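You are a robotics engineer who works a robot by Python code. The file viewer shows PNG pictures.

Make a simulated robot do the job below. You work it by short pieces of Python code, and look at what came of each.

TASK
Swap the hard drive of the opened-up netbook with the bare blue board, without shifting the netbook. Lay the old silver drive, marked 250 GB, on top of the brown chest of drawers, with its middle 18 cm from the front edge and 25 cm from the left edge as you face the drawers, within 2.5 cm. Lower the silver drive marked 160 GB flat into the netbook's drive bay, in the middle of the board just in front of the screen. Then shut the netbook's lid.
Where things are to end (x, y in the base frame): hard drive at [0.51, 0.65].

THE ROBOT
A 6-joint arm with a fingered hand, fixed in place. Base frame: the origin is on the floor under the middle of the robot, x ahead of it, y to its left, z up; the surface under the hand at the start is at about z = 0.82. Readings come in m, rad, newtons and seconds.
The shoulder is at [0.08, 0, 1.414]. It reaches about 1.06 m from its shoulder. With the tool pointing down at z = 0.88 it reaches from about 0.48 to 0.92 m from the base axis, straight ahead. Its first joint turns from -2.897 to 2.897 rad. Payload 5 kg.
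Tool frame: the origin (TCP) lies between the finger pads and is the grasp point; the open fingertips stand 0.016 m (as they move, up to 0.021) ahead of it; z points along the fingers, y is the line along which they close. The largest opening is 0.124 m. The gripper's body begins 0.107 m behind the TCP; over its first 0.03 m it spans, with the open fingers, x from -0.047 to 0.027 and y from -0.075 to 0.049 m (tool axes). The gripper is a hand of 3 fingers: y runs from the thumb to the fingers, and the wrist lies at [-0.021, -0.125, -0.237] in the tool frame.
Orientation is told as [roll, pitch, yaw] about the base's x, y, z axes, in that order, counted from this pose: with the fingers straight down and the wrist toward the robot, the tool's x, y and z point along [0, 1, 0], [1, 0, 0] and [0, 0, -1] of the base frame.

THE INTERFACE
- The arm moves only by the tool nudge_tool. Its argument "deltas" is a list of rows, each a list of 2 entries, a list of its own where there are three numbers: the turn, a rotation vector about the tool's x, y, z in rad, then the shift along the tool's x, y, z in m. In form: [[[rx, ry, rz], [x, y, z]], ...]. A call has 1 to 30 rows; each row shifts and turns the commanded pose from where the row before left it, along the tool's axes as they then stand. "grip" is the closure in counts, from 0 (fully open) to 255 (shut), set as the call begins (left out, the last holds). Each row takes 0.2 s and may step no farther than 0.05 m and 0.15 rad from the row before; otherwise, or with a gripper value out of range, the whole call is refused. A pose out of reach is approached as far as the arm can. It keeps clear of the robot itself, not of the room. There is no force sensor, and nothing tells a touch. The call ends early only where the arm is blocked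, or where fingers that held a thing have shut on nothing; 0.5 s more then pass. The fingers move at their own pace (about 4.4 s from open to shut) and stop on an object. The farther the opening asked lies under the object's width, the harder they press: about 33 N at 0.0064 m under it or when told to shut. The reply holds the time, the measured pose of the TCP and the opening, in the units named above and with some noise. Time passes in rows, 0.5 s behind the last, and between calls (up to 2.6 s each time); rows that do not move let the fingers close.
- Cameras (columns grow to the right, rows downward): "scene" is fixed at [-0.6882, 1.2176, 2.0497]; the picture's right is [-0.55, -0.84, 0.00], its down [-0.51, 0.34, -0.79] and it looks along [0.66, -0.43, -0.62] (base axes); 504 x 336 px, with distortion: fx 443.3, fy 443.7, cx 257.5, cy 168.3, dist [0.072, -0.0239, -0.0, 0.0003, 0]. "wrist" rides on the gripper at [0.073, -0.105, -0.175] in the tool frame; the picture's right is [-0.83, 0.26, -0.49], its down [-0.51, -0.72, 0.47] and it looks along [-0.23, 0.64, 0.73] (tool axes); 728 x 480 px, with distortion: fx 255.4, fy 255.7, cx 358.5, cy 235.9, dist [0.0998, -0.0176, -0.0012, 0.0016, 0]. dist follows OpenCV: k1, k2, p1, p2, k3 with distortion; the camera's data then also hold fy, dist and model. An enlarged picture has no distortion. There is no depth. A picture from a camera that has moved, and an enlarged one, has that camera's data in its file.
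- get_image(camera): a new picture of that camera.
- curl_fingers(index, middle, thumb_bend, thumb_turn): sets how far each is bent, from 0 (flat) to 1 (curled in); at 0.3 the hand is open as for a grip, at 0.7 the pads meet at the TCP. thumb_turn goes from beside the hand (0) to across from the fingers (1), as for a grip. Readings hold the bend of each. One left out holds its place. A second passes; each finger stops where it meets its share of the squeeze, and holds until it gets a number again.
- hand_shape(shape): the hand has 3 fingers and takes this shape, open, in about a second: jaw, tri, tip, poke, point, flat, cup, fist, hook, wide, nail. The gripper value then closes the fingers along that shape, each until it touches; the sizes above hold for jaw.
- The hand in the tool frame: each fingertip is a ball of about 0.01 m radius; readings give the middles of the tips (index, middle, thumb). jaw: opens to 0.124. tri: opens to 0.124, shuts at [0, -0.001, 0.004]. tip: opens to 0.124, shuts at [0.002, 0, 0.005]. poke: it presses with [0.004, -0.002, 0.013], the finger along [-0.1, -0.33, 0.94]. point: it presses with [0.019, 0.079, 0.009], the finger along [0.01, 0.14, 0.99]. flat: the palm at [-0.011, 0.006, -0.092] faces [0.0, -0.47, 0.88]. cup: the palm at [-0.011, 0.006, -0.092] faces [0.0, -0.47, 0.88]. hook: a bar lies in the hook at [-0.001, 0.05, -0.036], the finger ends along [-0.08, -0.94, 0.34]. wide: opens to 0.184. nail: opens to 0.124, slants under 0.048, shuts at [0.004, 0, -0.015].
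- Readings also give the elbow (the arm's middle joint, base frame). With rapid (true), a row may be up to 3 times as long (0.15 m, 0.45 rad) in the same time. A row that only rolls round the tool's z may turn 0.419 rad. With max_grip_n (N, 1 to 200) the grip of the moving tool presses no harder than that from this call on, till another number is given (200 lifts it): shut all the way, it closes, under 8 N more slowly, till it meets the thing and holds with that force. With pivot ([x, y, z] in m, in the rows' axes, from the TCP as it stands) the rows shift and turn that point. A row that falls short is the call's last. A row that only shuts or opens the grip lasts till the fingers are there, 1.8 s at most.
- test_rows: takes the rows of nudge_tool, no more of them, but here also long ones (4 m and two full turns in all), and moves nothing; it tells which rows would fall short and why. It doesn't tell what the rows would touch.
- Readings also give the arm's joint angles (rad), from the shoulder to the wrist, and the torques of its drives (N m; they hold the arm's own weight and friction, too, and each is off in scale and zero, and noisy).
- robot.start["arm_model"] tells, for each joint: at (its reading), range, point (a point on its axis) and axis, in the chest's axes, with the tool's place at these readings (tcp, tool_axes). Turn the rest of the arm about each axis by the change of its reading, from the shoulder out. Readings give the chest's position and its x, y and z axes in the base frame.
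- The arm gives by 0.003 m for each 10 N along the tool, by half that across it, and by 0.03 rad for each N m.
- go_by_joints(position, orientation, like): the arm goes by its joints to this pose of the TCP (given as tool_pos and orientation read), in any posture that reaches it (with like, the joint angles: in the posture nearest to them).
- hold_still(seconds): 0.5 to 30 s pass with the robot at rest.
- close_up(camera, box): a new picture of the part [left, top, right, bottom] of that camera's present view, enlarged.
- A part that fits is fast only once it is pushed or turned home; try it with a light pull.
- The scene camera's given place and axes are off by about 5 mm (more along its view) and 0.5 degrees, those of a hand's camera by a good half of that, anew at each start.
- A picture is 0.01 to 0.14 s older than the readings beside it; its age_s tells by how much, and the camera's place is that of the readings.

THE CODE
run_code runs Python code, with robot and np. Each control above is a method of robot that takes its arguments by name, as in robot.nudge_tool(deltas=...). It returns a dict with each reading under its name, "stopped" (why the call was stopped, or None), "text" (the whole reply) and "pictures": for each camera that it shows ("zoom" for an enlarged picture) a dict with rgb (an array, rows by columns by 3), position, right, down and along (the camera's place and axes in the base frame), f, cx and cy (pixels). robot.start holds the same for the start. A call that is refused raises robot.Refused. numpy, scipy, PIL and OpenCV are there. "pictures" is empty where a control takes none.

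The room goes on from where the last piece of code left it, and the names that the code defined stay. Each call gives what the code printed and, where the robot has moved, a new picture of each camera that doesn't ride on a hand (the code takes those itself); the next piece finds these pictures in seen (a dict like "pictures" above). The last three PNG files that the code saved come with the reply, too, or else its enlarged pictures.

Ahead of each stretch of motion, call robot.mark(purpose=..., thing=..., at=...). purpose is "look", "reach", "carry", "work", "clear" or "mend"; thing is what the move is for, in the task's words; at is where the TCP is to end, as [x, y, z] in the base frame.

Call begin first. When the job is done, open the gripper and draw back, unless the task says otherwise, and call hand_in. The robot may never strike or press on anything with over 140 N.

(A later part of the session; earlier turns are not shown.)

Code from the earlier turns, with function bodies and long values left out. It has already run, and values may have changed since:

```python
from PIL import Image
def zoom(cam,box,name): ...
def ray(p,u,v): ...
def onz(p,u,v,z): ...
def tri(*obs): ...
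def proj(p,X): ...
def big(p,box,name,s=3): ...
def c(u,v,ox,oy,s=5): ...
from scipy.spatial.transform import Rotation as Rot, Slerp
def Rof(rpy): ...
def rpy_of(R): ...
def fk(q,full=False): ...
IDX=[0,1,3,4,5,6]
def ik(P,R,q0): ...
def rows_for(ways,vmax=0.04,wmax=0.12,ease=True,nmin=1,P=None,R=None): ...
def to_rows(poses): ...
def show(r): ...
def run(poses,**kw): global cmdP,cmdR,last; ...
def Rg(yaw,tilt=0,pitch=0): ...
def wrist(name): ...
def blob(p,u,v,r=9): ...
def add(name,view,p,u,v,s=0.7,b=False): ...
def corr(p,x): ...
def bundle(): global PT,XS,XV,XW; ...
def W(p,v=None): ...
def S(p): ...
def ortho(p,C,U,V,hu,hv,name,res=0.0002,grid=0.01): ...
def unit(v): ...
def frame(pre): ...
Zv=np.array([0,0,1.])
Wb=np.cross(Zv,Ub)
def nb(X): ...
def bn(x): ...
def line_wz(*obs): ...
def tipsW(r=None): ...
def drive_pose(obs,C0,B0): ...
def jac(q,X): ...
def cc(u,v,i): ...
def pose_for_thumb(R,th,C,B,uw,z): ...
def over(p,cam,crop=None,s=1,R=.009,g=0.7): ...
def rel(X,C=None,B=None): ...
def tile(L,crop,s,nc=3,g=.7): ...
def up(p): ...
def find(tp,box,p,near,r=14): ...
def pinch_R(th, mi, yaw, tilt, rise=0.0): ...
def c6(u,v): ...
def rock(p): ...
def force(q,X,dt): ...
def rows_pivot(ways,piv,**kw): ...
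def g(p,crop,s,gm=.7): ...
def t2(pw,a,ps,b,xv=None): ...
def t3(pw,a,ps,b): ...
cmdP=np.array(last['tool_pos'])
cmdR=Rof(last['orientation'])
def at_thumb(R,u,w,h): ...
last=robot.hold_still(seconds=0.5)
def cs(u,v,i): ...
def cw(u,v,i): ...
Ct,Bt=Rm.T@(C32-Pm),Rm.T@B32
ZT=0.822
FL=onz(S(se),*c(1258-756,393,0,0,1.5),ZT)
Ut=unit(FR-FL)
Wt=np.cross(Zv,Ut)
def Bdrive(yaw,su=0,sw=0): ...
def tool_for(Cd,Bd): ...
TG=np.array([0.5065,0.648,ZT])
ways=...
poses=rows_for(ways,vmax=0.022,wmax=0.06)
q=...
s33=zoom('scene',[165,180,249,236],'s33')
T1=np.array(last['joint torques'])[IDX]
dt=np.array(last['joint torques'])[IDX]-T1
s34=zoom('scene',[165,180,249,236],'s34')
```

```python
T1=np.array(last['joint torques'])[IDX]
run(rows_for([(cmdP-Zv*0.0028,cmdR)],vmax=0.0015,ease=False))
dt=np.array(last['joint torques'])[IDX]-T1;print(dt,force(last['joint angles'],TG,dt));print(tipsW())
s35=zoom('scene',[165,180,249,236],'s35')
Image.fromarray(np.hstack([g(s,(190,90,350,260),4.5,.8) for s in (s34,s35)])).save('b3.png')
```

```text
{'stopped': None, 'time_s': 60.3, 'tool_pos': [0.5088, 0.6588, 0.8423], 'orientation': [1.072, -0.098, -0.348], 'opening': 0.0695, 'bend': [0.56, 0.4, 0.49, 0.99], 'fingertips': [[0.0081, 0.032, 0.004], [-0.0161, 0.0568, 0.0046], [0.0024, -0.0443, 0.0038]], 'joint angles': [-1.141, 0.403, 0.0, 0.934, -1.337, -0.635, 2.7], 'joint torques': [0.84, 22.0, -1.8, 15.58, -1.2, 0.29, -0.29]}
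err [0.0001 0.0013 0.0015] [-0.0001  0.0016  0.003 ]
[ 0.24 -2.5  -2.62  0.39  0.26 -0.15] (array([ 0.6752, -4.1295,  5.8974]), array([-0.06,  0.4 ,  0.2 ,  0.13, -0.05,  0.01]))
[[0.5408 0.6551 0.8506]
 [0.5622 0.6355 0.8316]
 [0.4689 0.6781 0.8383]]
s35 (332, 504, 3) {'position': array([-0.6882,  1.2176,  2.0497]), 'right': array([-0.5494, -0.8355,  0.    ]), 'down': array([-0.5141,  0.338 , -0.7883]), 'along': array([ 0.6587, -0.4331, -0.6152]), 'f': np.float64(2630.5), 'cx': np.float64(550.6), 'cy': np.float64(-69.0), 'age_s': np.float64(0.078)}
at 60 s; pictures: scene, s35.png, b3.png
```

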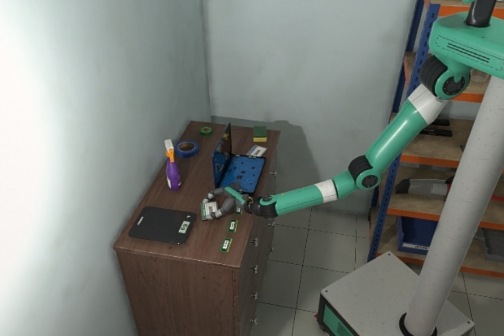

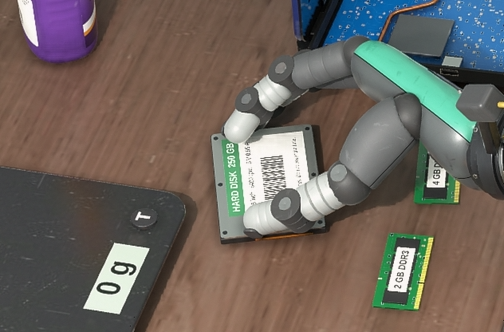

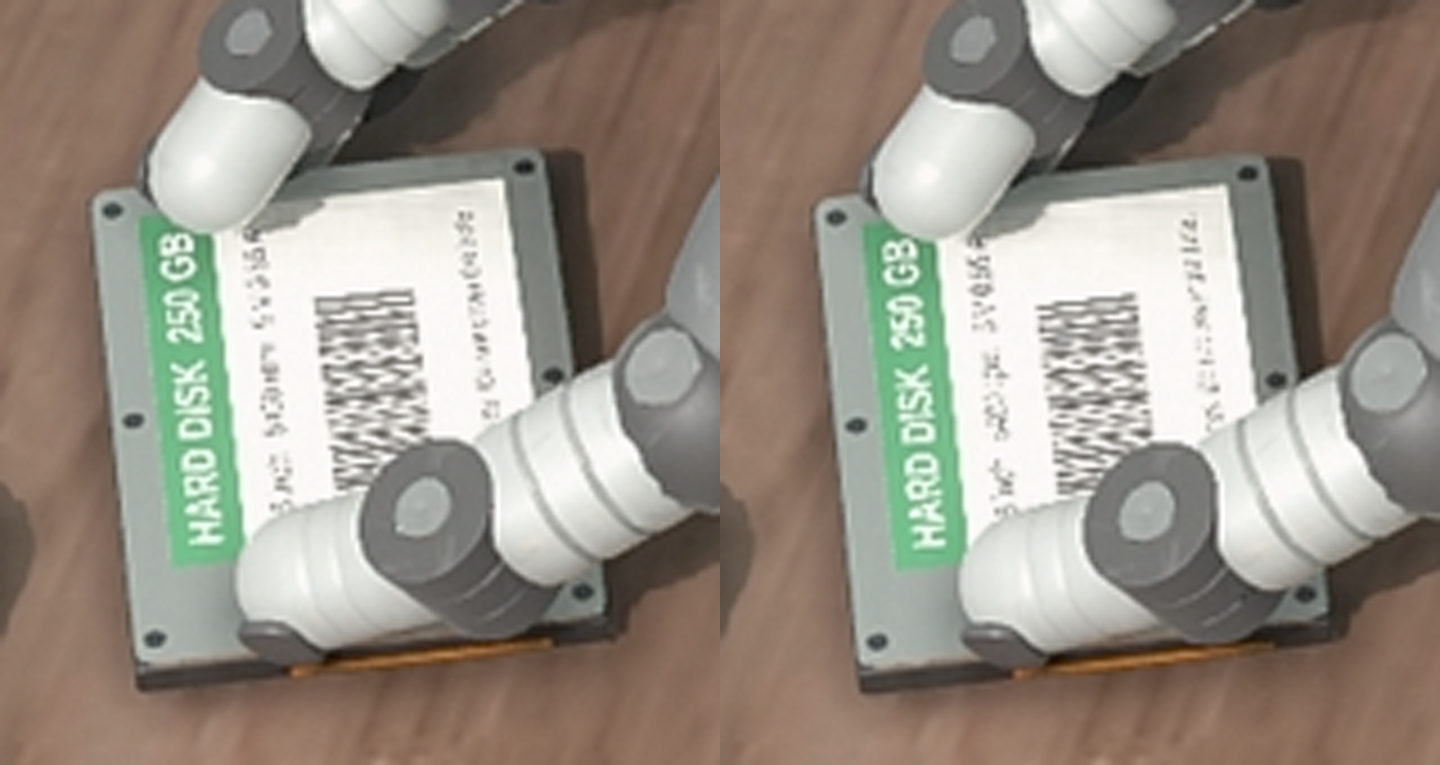

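```python
def tool_view(p,x,name,r=None,c0=(0,-0.02),h=(.1,.06),res=0.00016):
    r=r or last;P,R=np.array(r['tool_pos']),Rof(r['orientation'])
    return ortho(p,P+R@[x,c0[0],c0[1]],R[:,1],-R[:,2],h[0],h[1],name,res=res)
tool_view(S(s35),0.005,'o1')
robot.mark(purpose='clear',thing='old silver drive marked 250 GB',at=(cmdP+Zv*0.04).round(3).tolist())
run([(cmdP+Zv*0.001,cmdR)]+[(cmdP+Zv*0.002,cmdR)]*6,grip=25)
run(rows_for([(cmdP+Zv*0.04-Wb*0.015,cmdR)],vmax=0.018))
s36=zoom('scene',[165,180,249,236],'s36')
```

```text
{'stopped': None, 'time_s': 62.2, 'tool_pos': [0.5088, 0.6588, 0.8427], 'orientation': [1.073, -0.1, -0.348], 'opening': 0.115, 'bend': [0.34, 0.32, 0.34, 0.99], 'fingertips': [[0.0079, 0.0663, 0.0048], [-0.0142, 0.0692, 0.0048], [0.0002, -0.066, 0.004]], 'joint angles': [-1.141, 0.403, 0.0, 0.935, -1.337, -0.637, 2.697], 'joint torques': [0.42, 23.61, -1.86, 16.63, -1.5, 0.13, -0.19]}
err [ 0.0001  0.0013 -0.0001] [ 0.0001 -0.0006  0.0031]
{'stopped': None, 'time_s': 63.7, 'tool_pos': [0.4979, 0.6463, 0.8811], 'orientation': [1.07, -0.102, -0.349], 'opening': 0.1128, 'bend': [0.34, 0.34, 0.34, 0.98], 'fingertips': [[0.0079, 0.0663, 0.0048], [-0.0146, 0.0654, 0.005], [-0.0004, -0.0669, 0.0041]], 'joint angles': [-1.152, 0.325, 0.0, 1.166, -1.155, -0.696, 2.468], 'joint torques': [1.16, 21.92, -2.15, 17.5, -1.57, 0.78, -0.17]}
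err [-0.     -0.0007 -0.0017] [-0.0033 -0.0014  0.0018]
s36 (332, 504, 3) {'position': array([-0.6882,  1.2176,  2.0497]), 'right': array([-0.5494, -0.8355,  0.    ]), 'down': array([-0.5141,  0.338 , -0.7883]), 'along': array([ 0.6587, -0.4331, -0.6152]), 'f': np.float64(2630.5), 'cx': np.float64(550.6), 'cy': np.float64(-69.0), 'age_s': np.float64(0.068)}
at 64 s; pictures: scene, o1.png, s36.png
```

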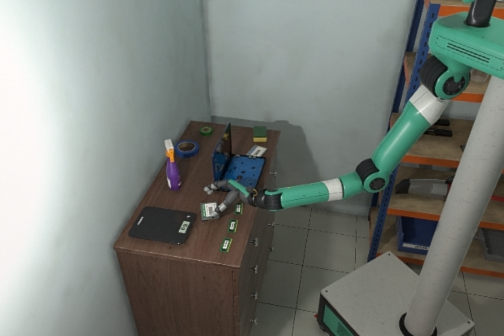

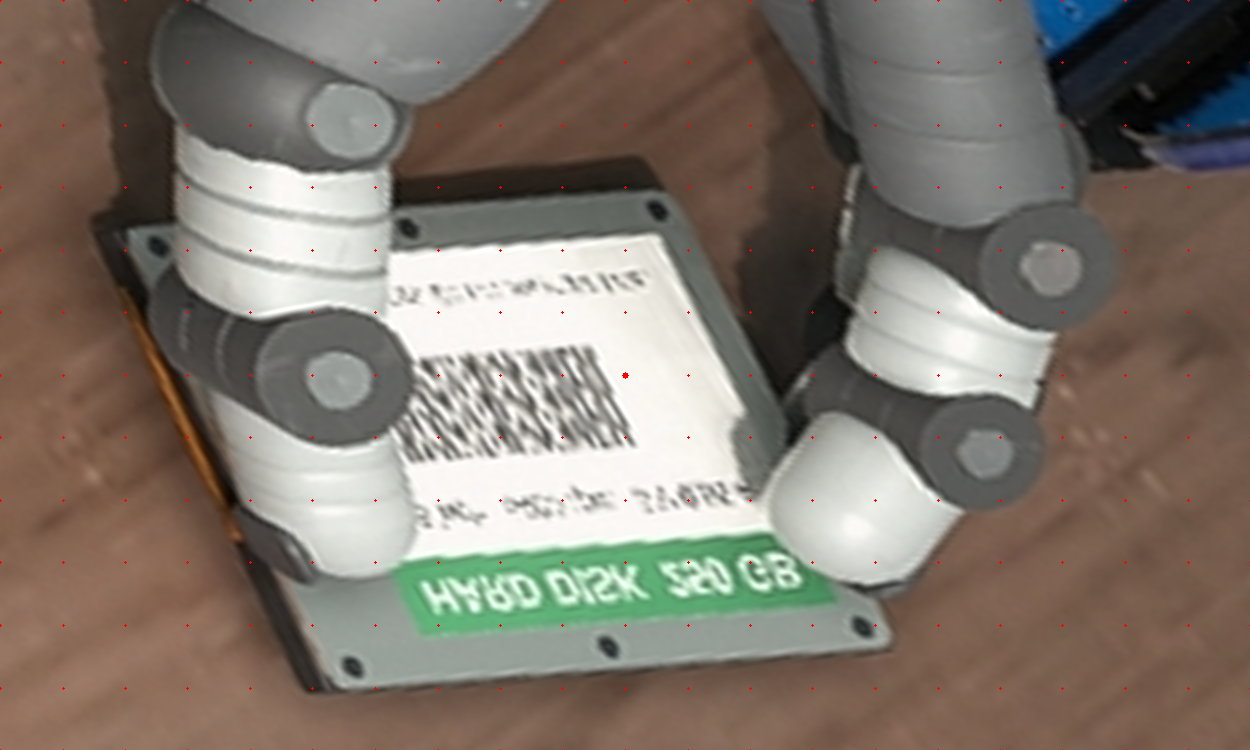

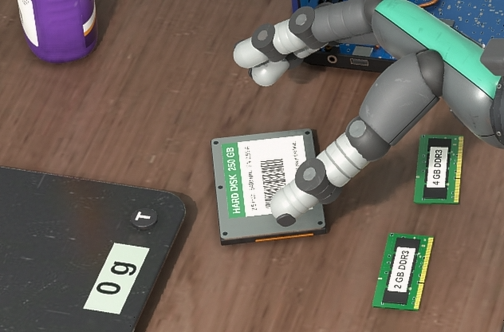

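```python
pp=[onz(S(s36),*blob(s36,*a,r=4),ZT+.007) for a in [(215.5,142.5),(307,132.5),(225,236),(321,225.5)]];Cold=np.mean(pp,0);print(Cold,(Cold-FL)@Ut,(Cold-FL)@Wt,np.linalg.norm(pp[0]-pp[2]))
Cn,Un,Vn=frame('n');Bn=np.c_[Un,Vn,np.cross(Un,Vn)];yawn=np.degrees(np.arctan2(Vn[1],Vn[0]));print(Cn,yawn,nb(Cn))
Rn=Rg(yawn,0,0)
Rmid=Slerp([0,1],Rot.from_matrix([cmdR,Rn]))
poses=rows_for([(bn([-0.20,-0.06,0.93]),Rmid(.2).as_matrix()),(bn([0.12,-0.07,0.93]),Rmid(.92).as_matrix()),(Cn+Zv*0.05,Rn)],vmax=0.04)
q=last['joint angles']
for p,r in poses:
    q,e=ik(p,r,q);print(nb(p).round(3),q.round(2),round(e,4),nb(p+r@[0.03,.085,0.015]).round(3),nb(p+r@[-0.037,.085,0.015]).round(3))
print(robot.test_rows(deltas=to_rows(poses))['text'])
robot.mark(purpose='reach',thing='silver drive marked 160 GB',at=(Cn+Zv*0.008).round(3).tolist())
last=robot.hand_shape(shape='nail');show(last)
run(poses,grip=85)
w37=wrist('w37')
w37b=zoom('wrist',[235,200,535,420],'w37b')
s37=zoom('scene',[215,108,299,164],'s37')
```

```text
[0.505  0.6511 0.829 ] 0.24699554146170963 0.18233561627062905 0.09204293402565118
[0.7419 0.2717 0.8289] 29.39562498710567 [ 0.1703 -0.0506  0.8289]
[-0.263  0.028  0.887] [-1.14  0.29  0.    1.23 -1.1  -0.7   2.38] 0.0 [-0.201  0.09   0.915] [-0.181  0.063  0.857]
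[-0.249  0.008  0.897] [-1.12  0.23  0.    1.37 -0.97 -0.71  2.19] 0.0 [-0.19   0.072  0.924] [-0.167  0.044  0.868]
[-0.229 -0.02   0.91 ] [-1.09  0.14  0.    1.54 -0.81 -0.75  1.94] 0.0 [-0.174  0.048  0.938] [-0.147  0.019  0.884]
[-0.208 -0.048  0.924] [-1.05  0.07  0.    1.7  -0.67 -0.79  1.72] 0.0 [-0.158  0.023  0.951] [-0.128 -0.007  0.899]
[-0.178 -0.061  0.93 ] [-0.97  0.05  0.    1.78 -0.5  -0.82  1.47] 0.0 [-0.133  0.015  0.955] [-0.098 -0.017  0.907]
[-0.141 -0.062  0.93 ] [-0.87  0.06  0.    1.81 -0.33 -0.86  1.19] 0.0 [-0.102  0.018  0.953] [-0.062 -0.015  0.91 ]
[-0.104 -0.063  0.93 ] [-0.77  0.08  0.    1.83 -0.18 -0.91  0.95] 0.0 [-0.071  0.02   0.95 ] [-0.027 -0.012  0.912]
[-0.067 -0.064  0.93 ] [-0.68  0.11  0.    1.82 -0.07 -0.99  0.73] 0.0 [-0.041  0.022  0.946] [ 0.008 -0.01   0.913]
[-0.029 -0.065  0.93 ] [-0.6   0.16  0.    1.8   0.01 -1.06  0.55] 0.0 [-0.01   0.023  0.942] [ 0.043 -0.008  0.915]
[ 0.008 -0.066  0.93 ] [-0.53  0.21  0.    1.77  0.06 -1.14  0.38] 0.0 [0.022 0.024 0.938] [ 0.078 -0.005  0.915]
[ 0.045 -0.068  0.93 ] [-0.47  0.27  0.    1.72  0.1  -1.21  0.23] 0.0 [0.053 0.023 0.932] [ 0.112 -0.003  0.916]
[ 0.082 -0.069  0.93 ] [-0.42  0.33  0.    1.67  0.11 -1.26  0.09] 0.0 [0.085 0.022 0.927] [ 0.146 -0.002  0.916]
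[ 0.12 -0.07  0.93] [-0.37  0.39  0.    1.6   0.12 -1.31 -0.04] 0.0 [0.117 0.021 0.921] [0.18  0.    0.916]
[ 0.145 -0.06   0.905] [-0.35  0.43  0.    1.47  0.12 -1.25 -0.12] 0.0 [0.14  0.03  0.893] [0.204 0.011 0.89 ]
[ 0.163 -0.054  0.887] [-0.33  0.47  0.    1.37  0.12 -1.2  -0.17] 0.0 [0.156 0.037 0.872] [0.221 0.019 0.872]
[ 0.17  -0.051  0.879] [-0.33  0.49  0.    1.33  0.12 -1.18 -0.19] 0.0 [0.163 0.039 0.864] [0.228 0.022 0.864]
every row is in reach
fingertips at the last pose, as now bent (base frame): [[0.795, 0.312, 0.874], [0.807, 0.292, 0.874], [0.683, 0.239, 0.875]]
{'stopped': None, 'time_s': 64.6, 'tool_pos': [0.4977, 0.6469, 0.8806], 'orientation': [1.072, -0.101, -0.349], 'opening': 0.1173, 'bend': [0.3, 0.9, 0.3, 0.97], 'fingertips': [[-0.0003, 0.0704, 0.003], [-0.0133, -0.0046, -0.0517], [-0.0007, -0.0722, 0.0018]], 'joint angles': [-1.15, 0.323, 0.0, 1.168, -1.154, -0.696, 2.468], 'joint torques': [1.32, 22.52, -1.73, 17.06, -1.49, 0.71, -0.1]}
{'stopped': None, 'time_s': 68.4, 'tool_pos': [0.7429, 0.2703, 0.8786], 'orientation': [-0.001, -0.001, 0.514], 'opening': 0.084, 'bend': [0.43, 0.93, 0.43, 0.99], 'fingertips': [[-0.0007, 0.0504, 0.0059], [-0.0131, -0.004, -0.0565], [0.0002, -0.0533, 0.0041]], 'joint angles': [-0.325, 0.487, 0.0, 1.325, 0.124, -1.176, -0.201], 'joint torques': [0.49, 25.69, -2.42, 17.36, 0.62, 1.76, 0.09]}
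err [ 0.001  -0.0014 -0.0003] [-0.0004 -0.0014  0.0009]
w37b (479, 728, 3) {'position': array([0.6158, 0.2825, 1.053 ]), 'right': array([ 0.6356, -0.5944,  0.4926]), 'down': array([-0.379 , -0.7961, -0.4716]), 'along': array([ 0.6725,  0.113 , -0.7313]), 'f': np.float64(576.7), 'cx': np.float64(309.8), 'cy': np.float64(80.6), 'age_s': np.float64(0.088)}
s37 (332, 504, 3) {'position': array([-0.6882,  1.2176,  2.0497]), 'right': array([-0.5494, -0.8355,  0.    ]), 'down': array([-0.5141,  0.338 , -0.7883]), 'along': array([ 0.6587, -0.4331, -0.6152]), 'f': np.float64(2630.5), 'cx': np.float64(255.0), 'cy': np.float64(357.0), 'age_s': np.float64(0.071)}
at 68 s; pictures: scene, w37.png, w37b.png, s37.png
```

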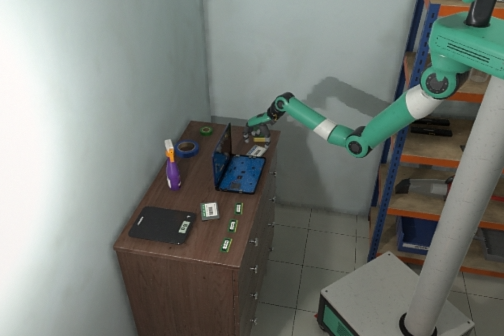

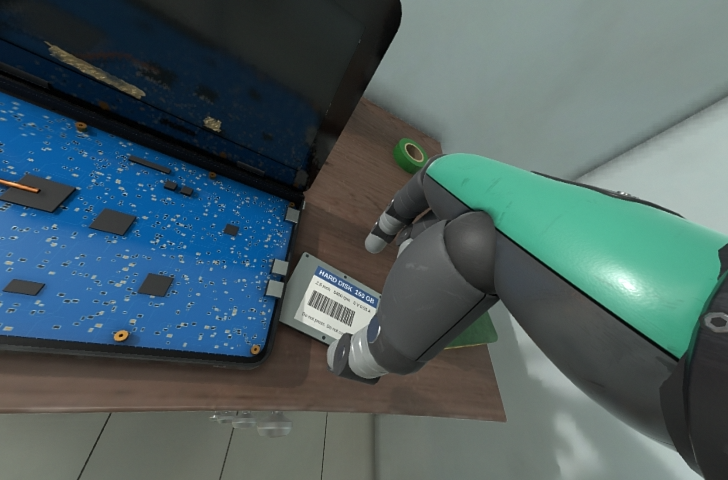

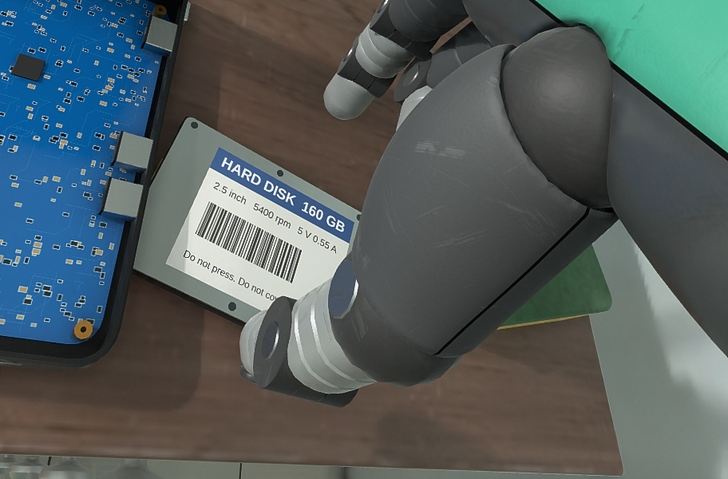

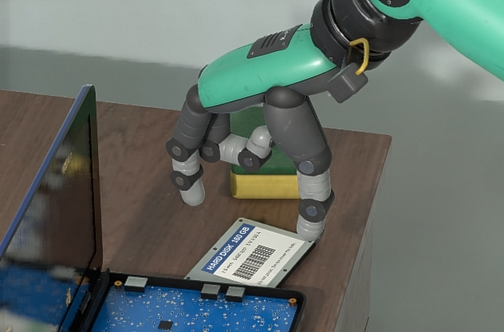

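```python
for k,a in {'TL':(194,125.5),'TM':(279,173),'BM':(232,306.5),'TR':(359,217.5)}.items(): print(k,(onz(W(w37b),*blob(w37b,*a,r=7),Cn[2])-PT['n'+k])@Bn)
print('k4',(onz(W(w37b),84,329,PT['k4'][2])-PT['k4'])@Bn)
def szoom(box,n=3):
    ps=[robot.close_up(camera='scene',box=box)['pictures']['zoom'] for i in range(n)];return dict(ps[0],rgb=np.mean([p['rgb'] for p in ps],0).astype(np.uint8))
s37=szoom([215,108,299,164],1)
tool_view(S(dict(s37,rgb=g(s37,(0,0,504,332),1,.7))),0.0,'o1',h=(.085,.05),res=0.00012)
w37c=zoom('wrist',[340,200,430,260],'w37c');w37d=zoom('wrist',[305,325,395,385],'w37d')
Image.fromarray(np.hstack([over(w37c,W,g=.55),over(w37d,W,g=.55)])).save('b1.png');Image.open('o1.png').save('o1.png')
```

```text
TL [-0.0003  0.0005  0.    ]
TM [-0.0006  0.0004  0.    ]
BM [-0.0006  0.0007 -0.    ]
TR [-0.0007  0.0003  0.    ]
k4 [-0.0004  0.001   0.    ]
w37c (479, 728, 3) {'position': array([0.6158, 0.2825, 1.053 ]), 'right': array([ 0.6356, -0.5944,  0.4926]), 'down': array([-0.379 , -0.7961, -0.4716]), 'along': array([ 0.6725,  0.113 , -0.7313]), 'f': np.float64(2046.5), 'cx': np.float64(154.3), 'cy': np.float64(286.2), 'age_s': np.float64(0.088)}
w37d (479, 728, 3) {'position': array([0.6158, 0.2825, 1.053 ]), 'right': array([ 0.6356, -0.5944,  0.4926]), 'down': array([-0.379 , -0.7961, -0.4716]), 'along': array([ 0.6725,  0.113 , -0.7313]), 'f': np.float64(2095.4), 'cx': np.float64(432.9), 'cy': np.float64(-714.9), 'age_s': np.float64(0.088)}
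at 68 s; pictures: w37d.png, b1.png, o1.png
```

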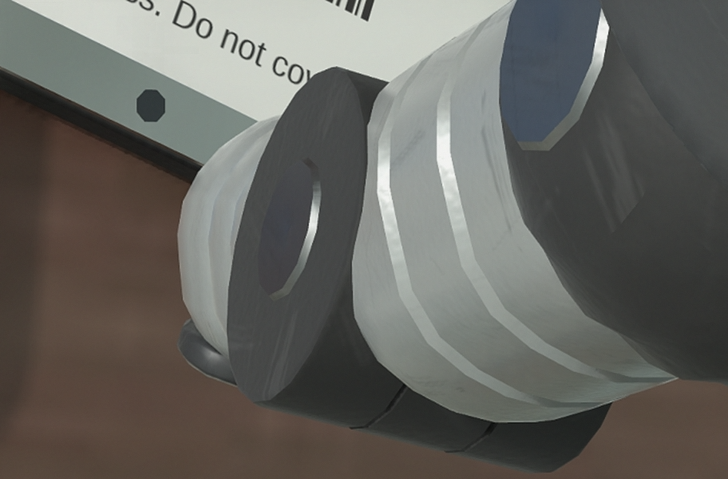

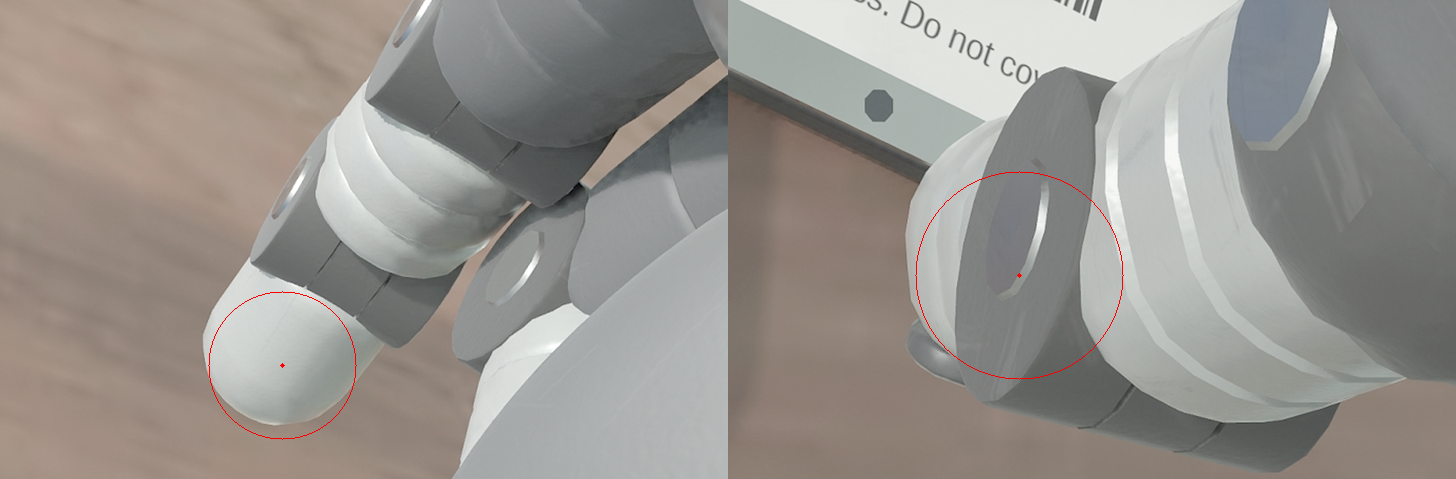

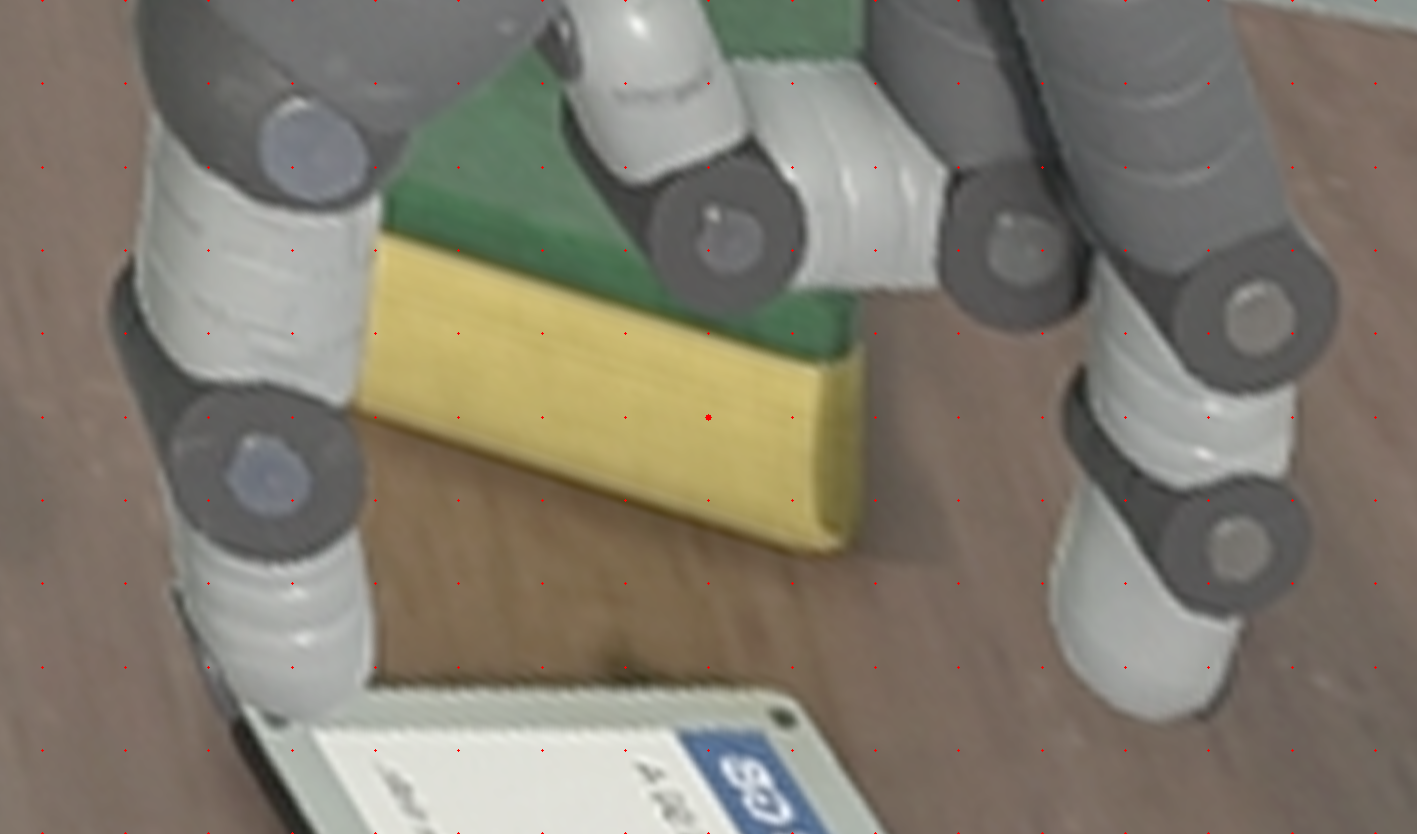

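```python
run(rows_for([(Cn+Zv*0.028,Rn)],vmax=0.008),grip=140)
s38=szoom([215,108,299,164],1)
w37c=zoom('wrist',[330,215,420,275],'w37c');w37d=zoom('wrist',[305,305,395,365],'w37d')
Image.fromarray(np.hstack([over(w37c,W,g=.55),over(w37d,W,g=.55)])).save('b1.png')
tool_view(S(dict(s38,rgb=g(s38,(0,0,504,332),1,.7))),0.0,'o1',h=(.085,.05),res=0.00012);
```

```text
{'stopped': None, 'time_s': 69.8, 'tool_pos': [0.7407, 0.2712, 0.8576], 'orientation': [0.001, -0.003, 0.514], 'opening': 0.0558, 'bend': [0.57, 0.93, 0.43, 1.0], 'fingertips': [[0.002, 0.0386, -0.0077], [-0.0131, -0.004, -0.0565], [0.0016, -0.039, -0.0111]], 'joint angles': [-0.326, 0.475, 0.0, 1.29, 0.126, -1.127, -0.204], 'joint torques': [1.61, 25.95, -2.14, 17.64, 0.73, 1.5, -0.03]}
err [-0.0012 -0.0005  0.0007] [ 0.0023 -0.0021  0.001 ]
w37c (479, 728, 3) {'position': array([0.6116, 0.2825, 1.0334]), 'right': array([ 0.6343, -0.596 ,  0.4923]), 'down': array([-0.3782, -0.7947, -0.4748]), 'along': array([ 0.6743,  0.115 , -0.7294]), 'f': np.float64(2046.5), 'cx': np.float64(233.4), 'cy': np.float64(166.7), 'age_s': np.float64(0.081)}
w37d (479, 728, 3) {'position': array([0.6116, 0.2825, 1.0334]), 'right': array([ 0.6343, -0.596 ,  0.4923]), 'down': array([-0.3782, -0.7947, -0.4748]), 'along': array([ 0.6743,  0.115 , -0.7294]), 'f': np.float64(2086.4), 'cx': np.float64(432.9), 'cy': np.float64(-555.4), 'age_s': np.float64(0.081)}
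at 70 s; pictures: scene, w37d.png, b1.png, o1.png
```

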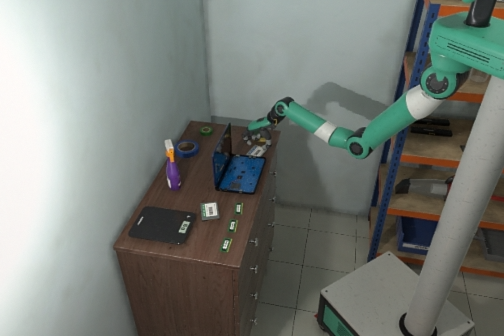

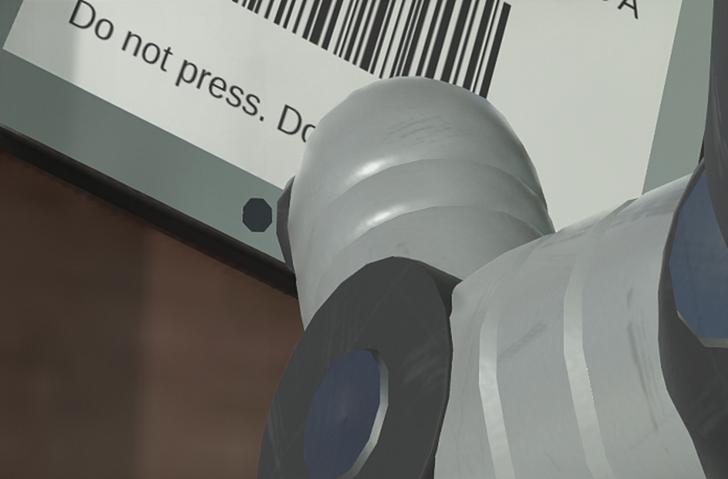

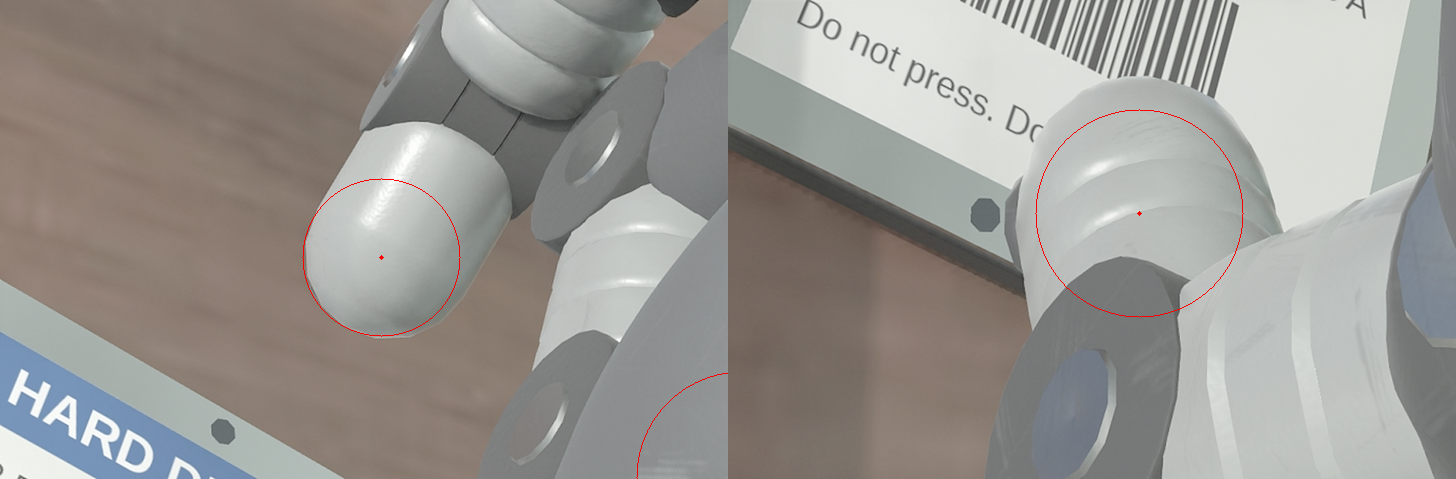

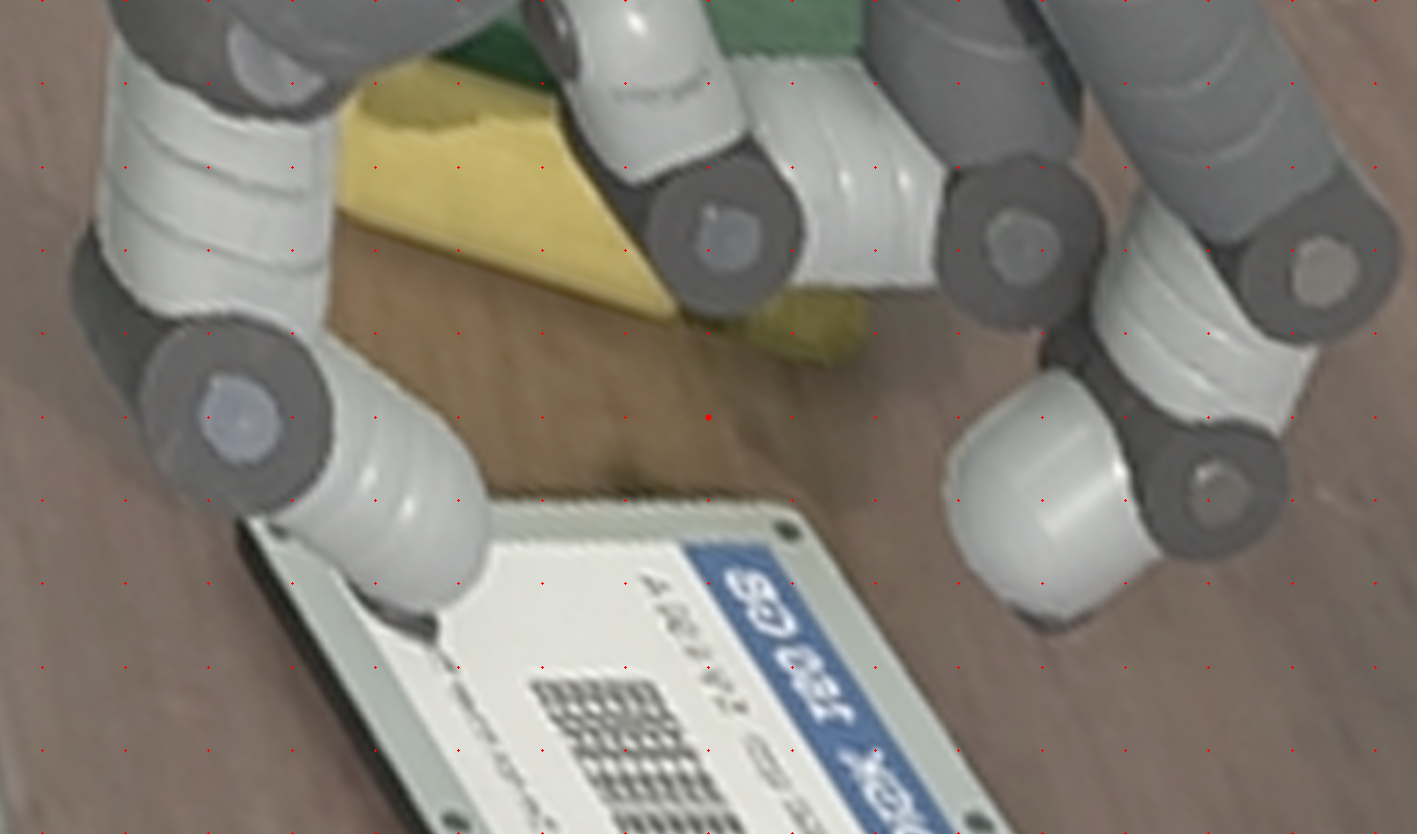

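```python
Pn=Cn+Bn@[0.0,-0.0003,0]
run(rows_for([(Pn+Zv*0.012,Rn)],vmax=0.008),grip=120)
print((tipsW()-Cn)@Bn);T2=np.array(last['joint torques'])[IDX]
s39=szoom([215,115,299,171],1)
w37c=zoom('wrist',[330,205,420,265],'w37c');w37d=zoom('wrist',[305,310,395,370],'w37d')
Image.fromarray(np.hstack([over(w37c,W,g=.55),over(w37d,W,g=.55)])).save('b1.png')
tool_view(S(dict(s39,rgb=g(s39,(0,0,504,332),1,.7))),0.0,'o1',h=(.085,.05),res=0.00012);
```

```text
{'stopped': None, 'time_s': 71.2, 'tool_pos': [0.7414, 0.2724, 0.8414], 'orientation': [0.001, -0.003, 0.514], 'opening': 0.0653, 'bend': [0.51, 0.93, 0.49, 1.0], 'fingertips': [[0.0004, 0.042, -0.0004], [-0.0131, -0.004, -0.0565], [-0.0001, -0.0431, -0.0012]], 'joint angles': [-0.326, 0.475, 0.0, 1.246, 0.129, -1.084, -0.209], 'joint torques': [0.81, 25.47, -2.45, 17.48, 0.68, 1.66, -0.03]}
err [-0.0002  0.0009  0.0005] [ 0.0023 -0.0021  0.001 ]
[[-0.0013  0.0419  0.013 ]
 [ 0.0123 -0.0042  0.069 ]
 [-0.0007 -0.0432  0.0136]]
w37c (479, 728, 3) {'position': array([0.6117, 0.2836, 1.0157]), 'right': array([ 0.6355, -0.5951,  0.492 ]), 'down': array([-0.3778, -0.7954, -0.474 ]), 'along': array([ 0.6734,  0.1153, -0.7302]), 'f': np.float64(2043.9), 'cx': np.float64(233.5), 'cy': np.float64(246.5), 'age_s': np.float64(0.084)}
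w37d (479, 728, 3) {'position': array([0.6117, 0.2836, 1.0157]), 'right': array([ 0.6355, -0.5951,  0.492 ]), 'down': array([-0.3778, -0.7954, -0.474 ]), 'along': array([ 0.6734,  0.1153, -0.7302]), 'f': np.float64(2088.1), 'cx': np.float64(432.7), 'cy': np.float64(-595.1), 'age_s': np.float64(0.084)}
at 71 s; pictures: scene, w37d.png, b1.png, o1.png
```

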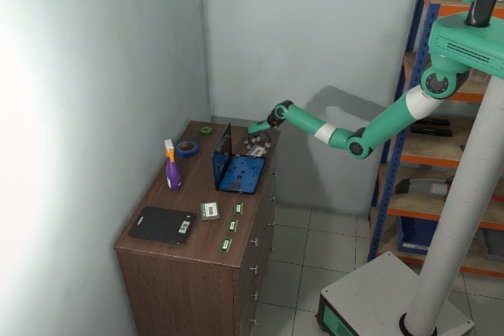

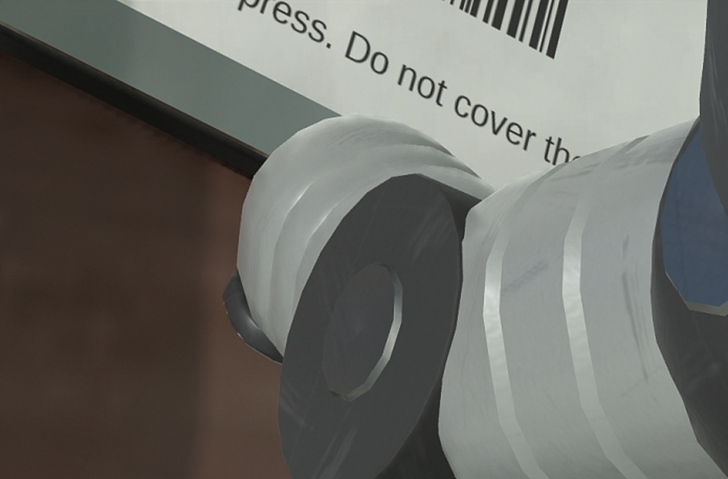

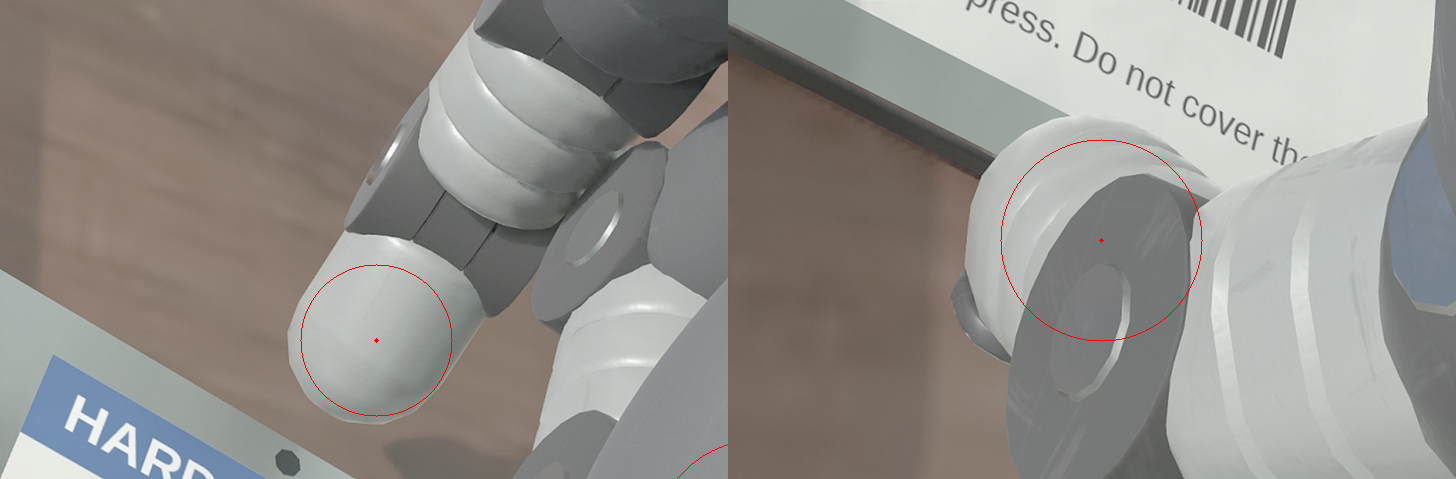

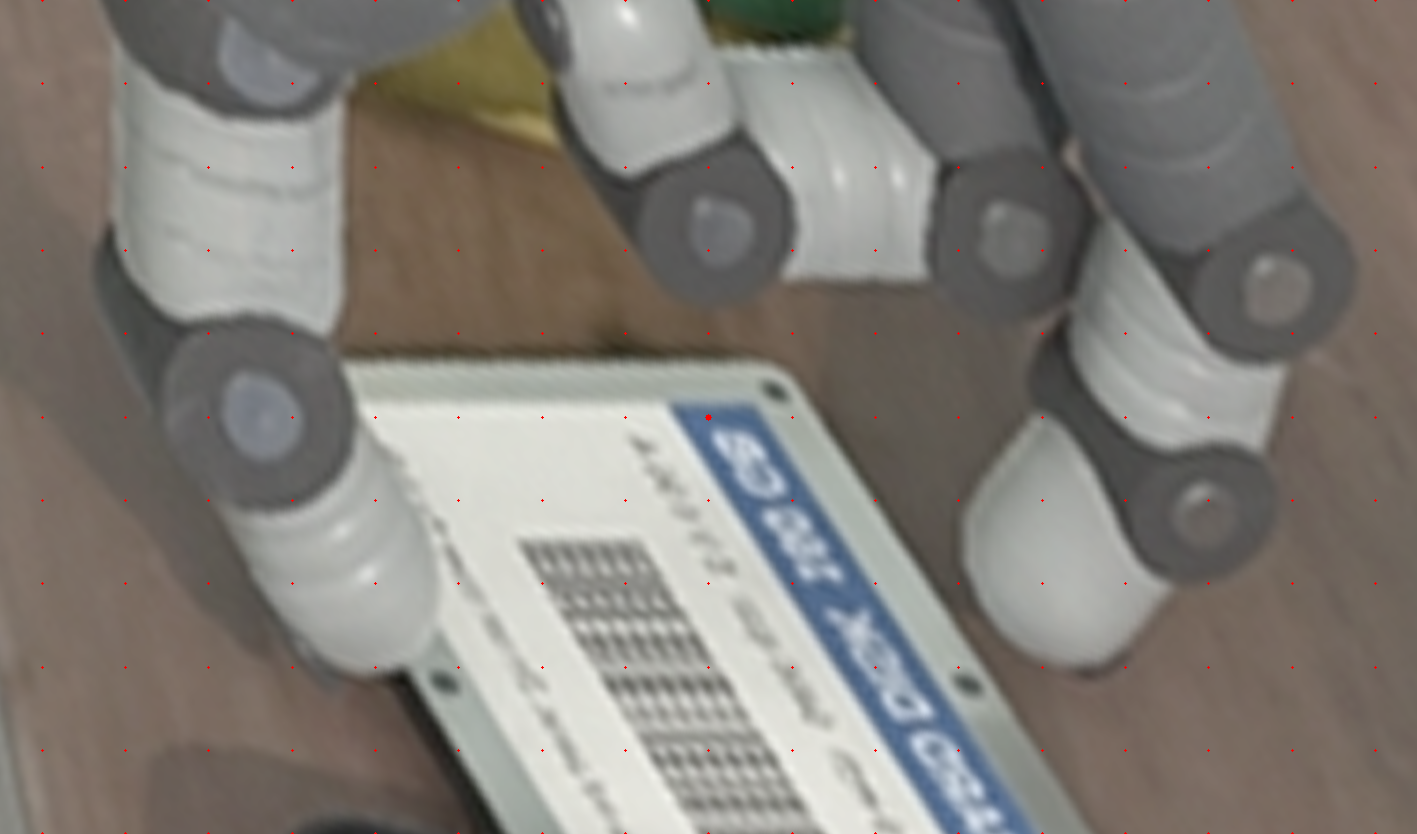

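```python
run(rows_for([(Pn+Zv*0.004,Rn)],vmax=0.003,ease=False),grip=130)
print((tipsW()-Cn)@Bn);dt=np.array(last['joint torques'])[IDX]-T2;print(dt)
for i in range(4):
    if dt[2]<-1.1: break
    run([(cmdP-Zv*0.0015,Rn)]);print((tipsW()-Cn)@Bn);dt=np.array(last['joint torques'])[IDX]-T2;print(dt)
def look_new():
    s=szoom([215,115,299,171],1)
    a=zoom('wrist',[290,205,470,375],'wa_')
    tool_view(S(dict(s,rgb=g(s,(0,0,504,332),1,.7))),0.0,'o1',h=(.085,.05),c0=(0,-.005),res=0.00012);return s,a
s40,w40=look_new()
```

```text
{'stopped': None, 'time_s': 72.3, 'tool_pos': [0.7439, 0.2717, 0.8346], 'orientation': [0.002, -0.005, 0.516], 'opening': 0.0626, 'bend': [0.57, 0.95, 0.5, 1.0], 'fingertips': [[0.0006, 0.0362, -0.0031], [-0.0131, -0.0041, -0.0607], [0.0008, -0.0375, -0.0039]], 'joint angles': [-0.326, 0.475, 0.0, 1.225, 0.131, -1.063, -0.213], 'joint torques': [1.16, 24.06, -2.21, 16.02, 0.67, 1.18, -0.06]}
err [0.0023 0.0002 0.0017] [ 0.0042 -0.0034  0.003 ]
[[ 0.0003  0.038   0.009 ]
 [ 0.0142 -0.0026  0.0664]
 [ 0.0003 -0.0357  0.0094]]
[ 0.35 -1.41 -1.46 -0.01 -0.48 -0.03]
wa_ (479, 728, 3) {'position': array([0.6128, 0.2832, 1.0095]), 'right': array([ 0.6346, -0.5942,  0.494 ]), 'down': array([-0.3759, -0.7959, -0.4745]), 'along': array([ 0.6752,  0.1155, -0.7285]), 'f': np.float64(735.7), 'cx': np.float64(304.6), 'cy': np.float64(88.7), 'age_s': np.float64(0.069)}
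at 72 s; pictures: scene, wa_.png, o1.png
```

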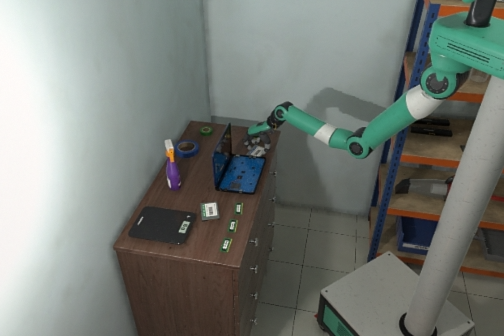

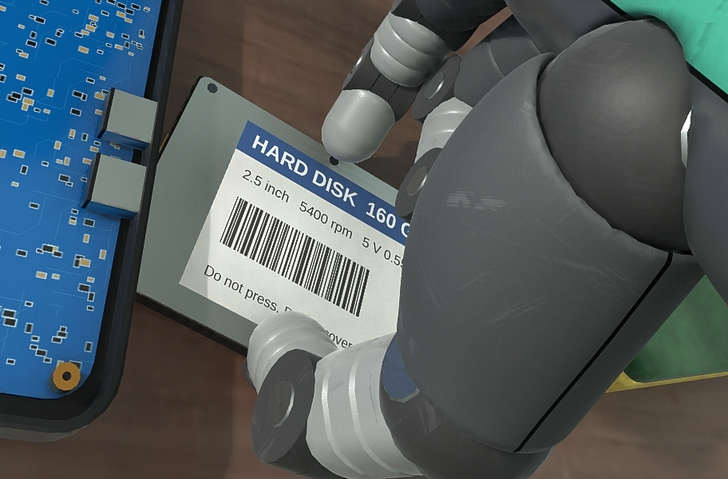

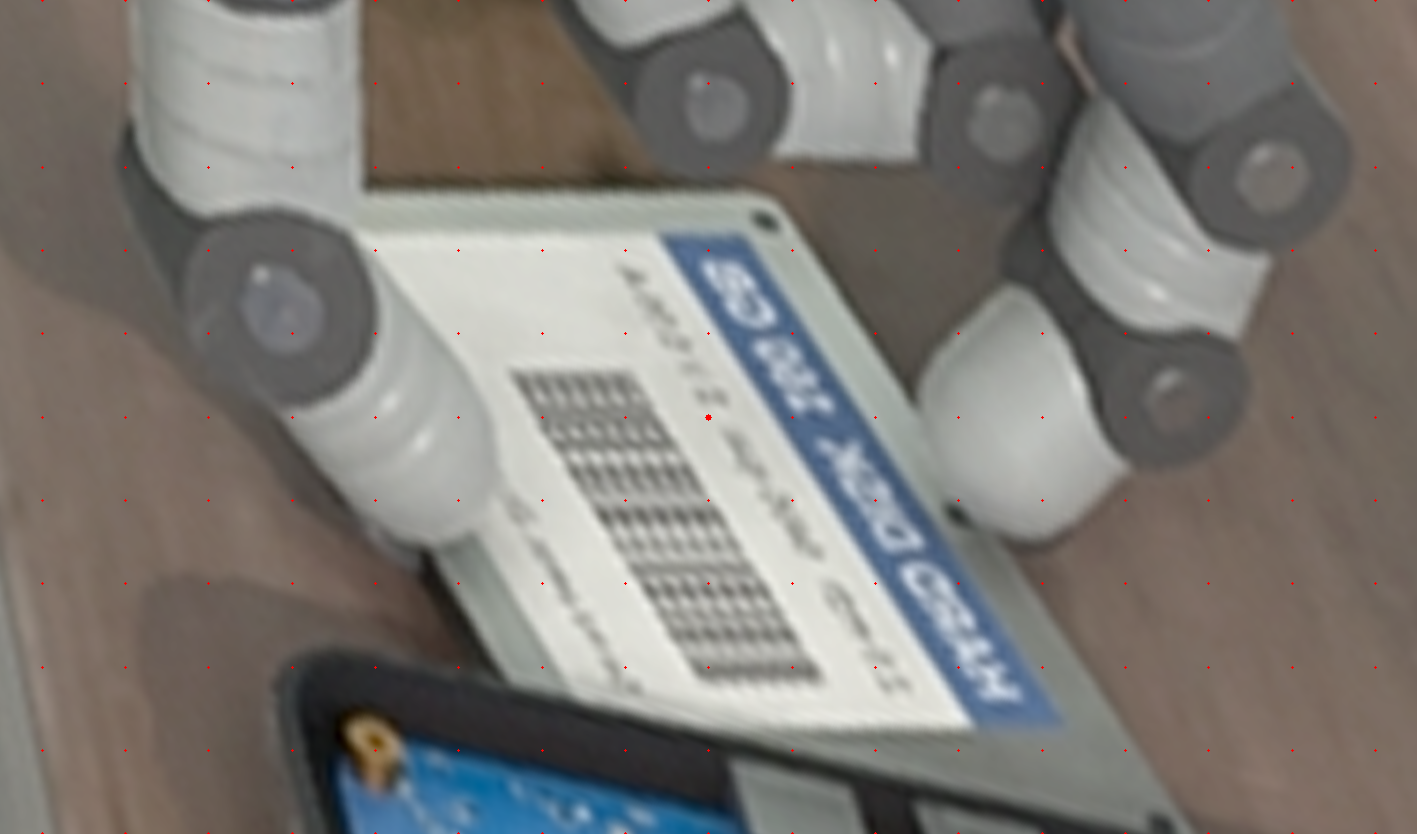

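```python
run([(cmdP-Zv*0.0008,Rn)]*3,grip=255,max_grip_n=10)
print((tipsW()-Cn)@Bn);dt=np.array(last['joint torques'])[IDX]-T2;print(dt)
s41,w41=look_new()
```

```text
{'stopped': None, 'time_s': 73.4, 'tool_pos': [0.7418, 0.2723, 0.8333], 'orientation': [0.002, -0.003, 0.516], 'opening': 0.0583, 'bend': [0.63, 1.0, 0.44, 1.0], 'fingertips': [[0.0024, 0.0304, -0.0055], [-0.013, -0.003, -0.071], [0.0019, -0.0309, -0.007]], 'joint angles': [-0.328, 0.475, 0.0, 1.223, 0.129, -1.061, -0.213], 'joint torques': [1.17, 25.93, -2.32, 17.07, 0.68, 1.67, 0.06]}
err [0.0002 0.0008 0.0012] [ 0.0032 -0.0016  0.003 ]
[[-0.0031  0.0306  0.01  ]
 [ 0.0125 -0.0029  0.0754]
 [-0.0024 -0.0307  0.0113]]
[ 0.36  0.46 -0.41  0.    0.01  0.09]
wa_ (479, 728, 3) {'position': array([0.6142, 0.2849, 1.009 ]), 'right': array([ 0.6361, -0.594 ,  0.4925]), 'down': array([-0.3768, -0.7961, -0.4734]), 'along': array([ 0.6733,  0.1156, -0.7303]), 'f': np.float64(735.7), 'cx': np.float64(304.6), 'cy': np.float64(88.7), 'age_s': np.float64(0.081)}
at 73 s; pictures: scene, wa_.png, o1.png
```

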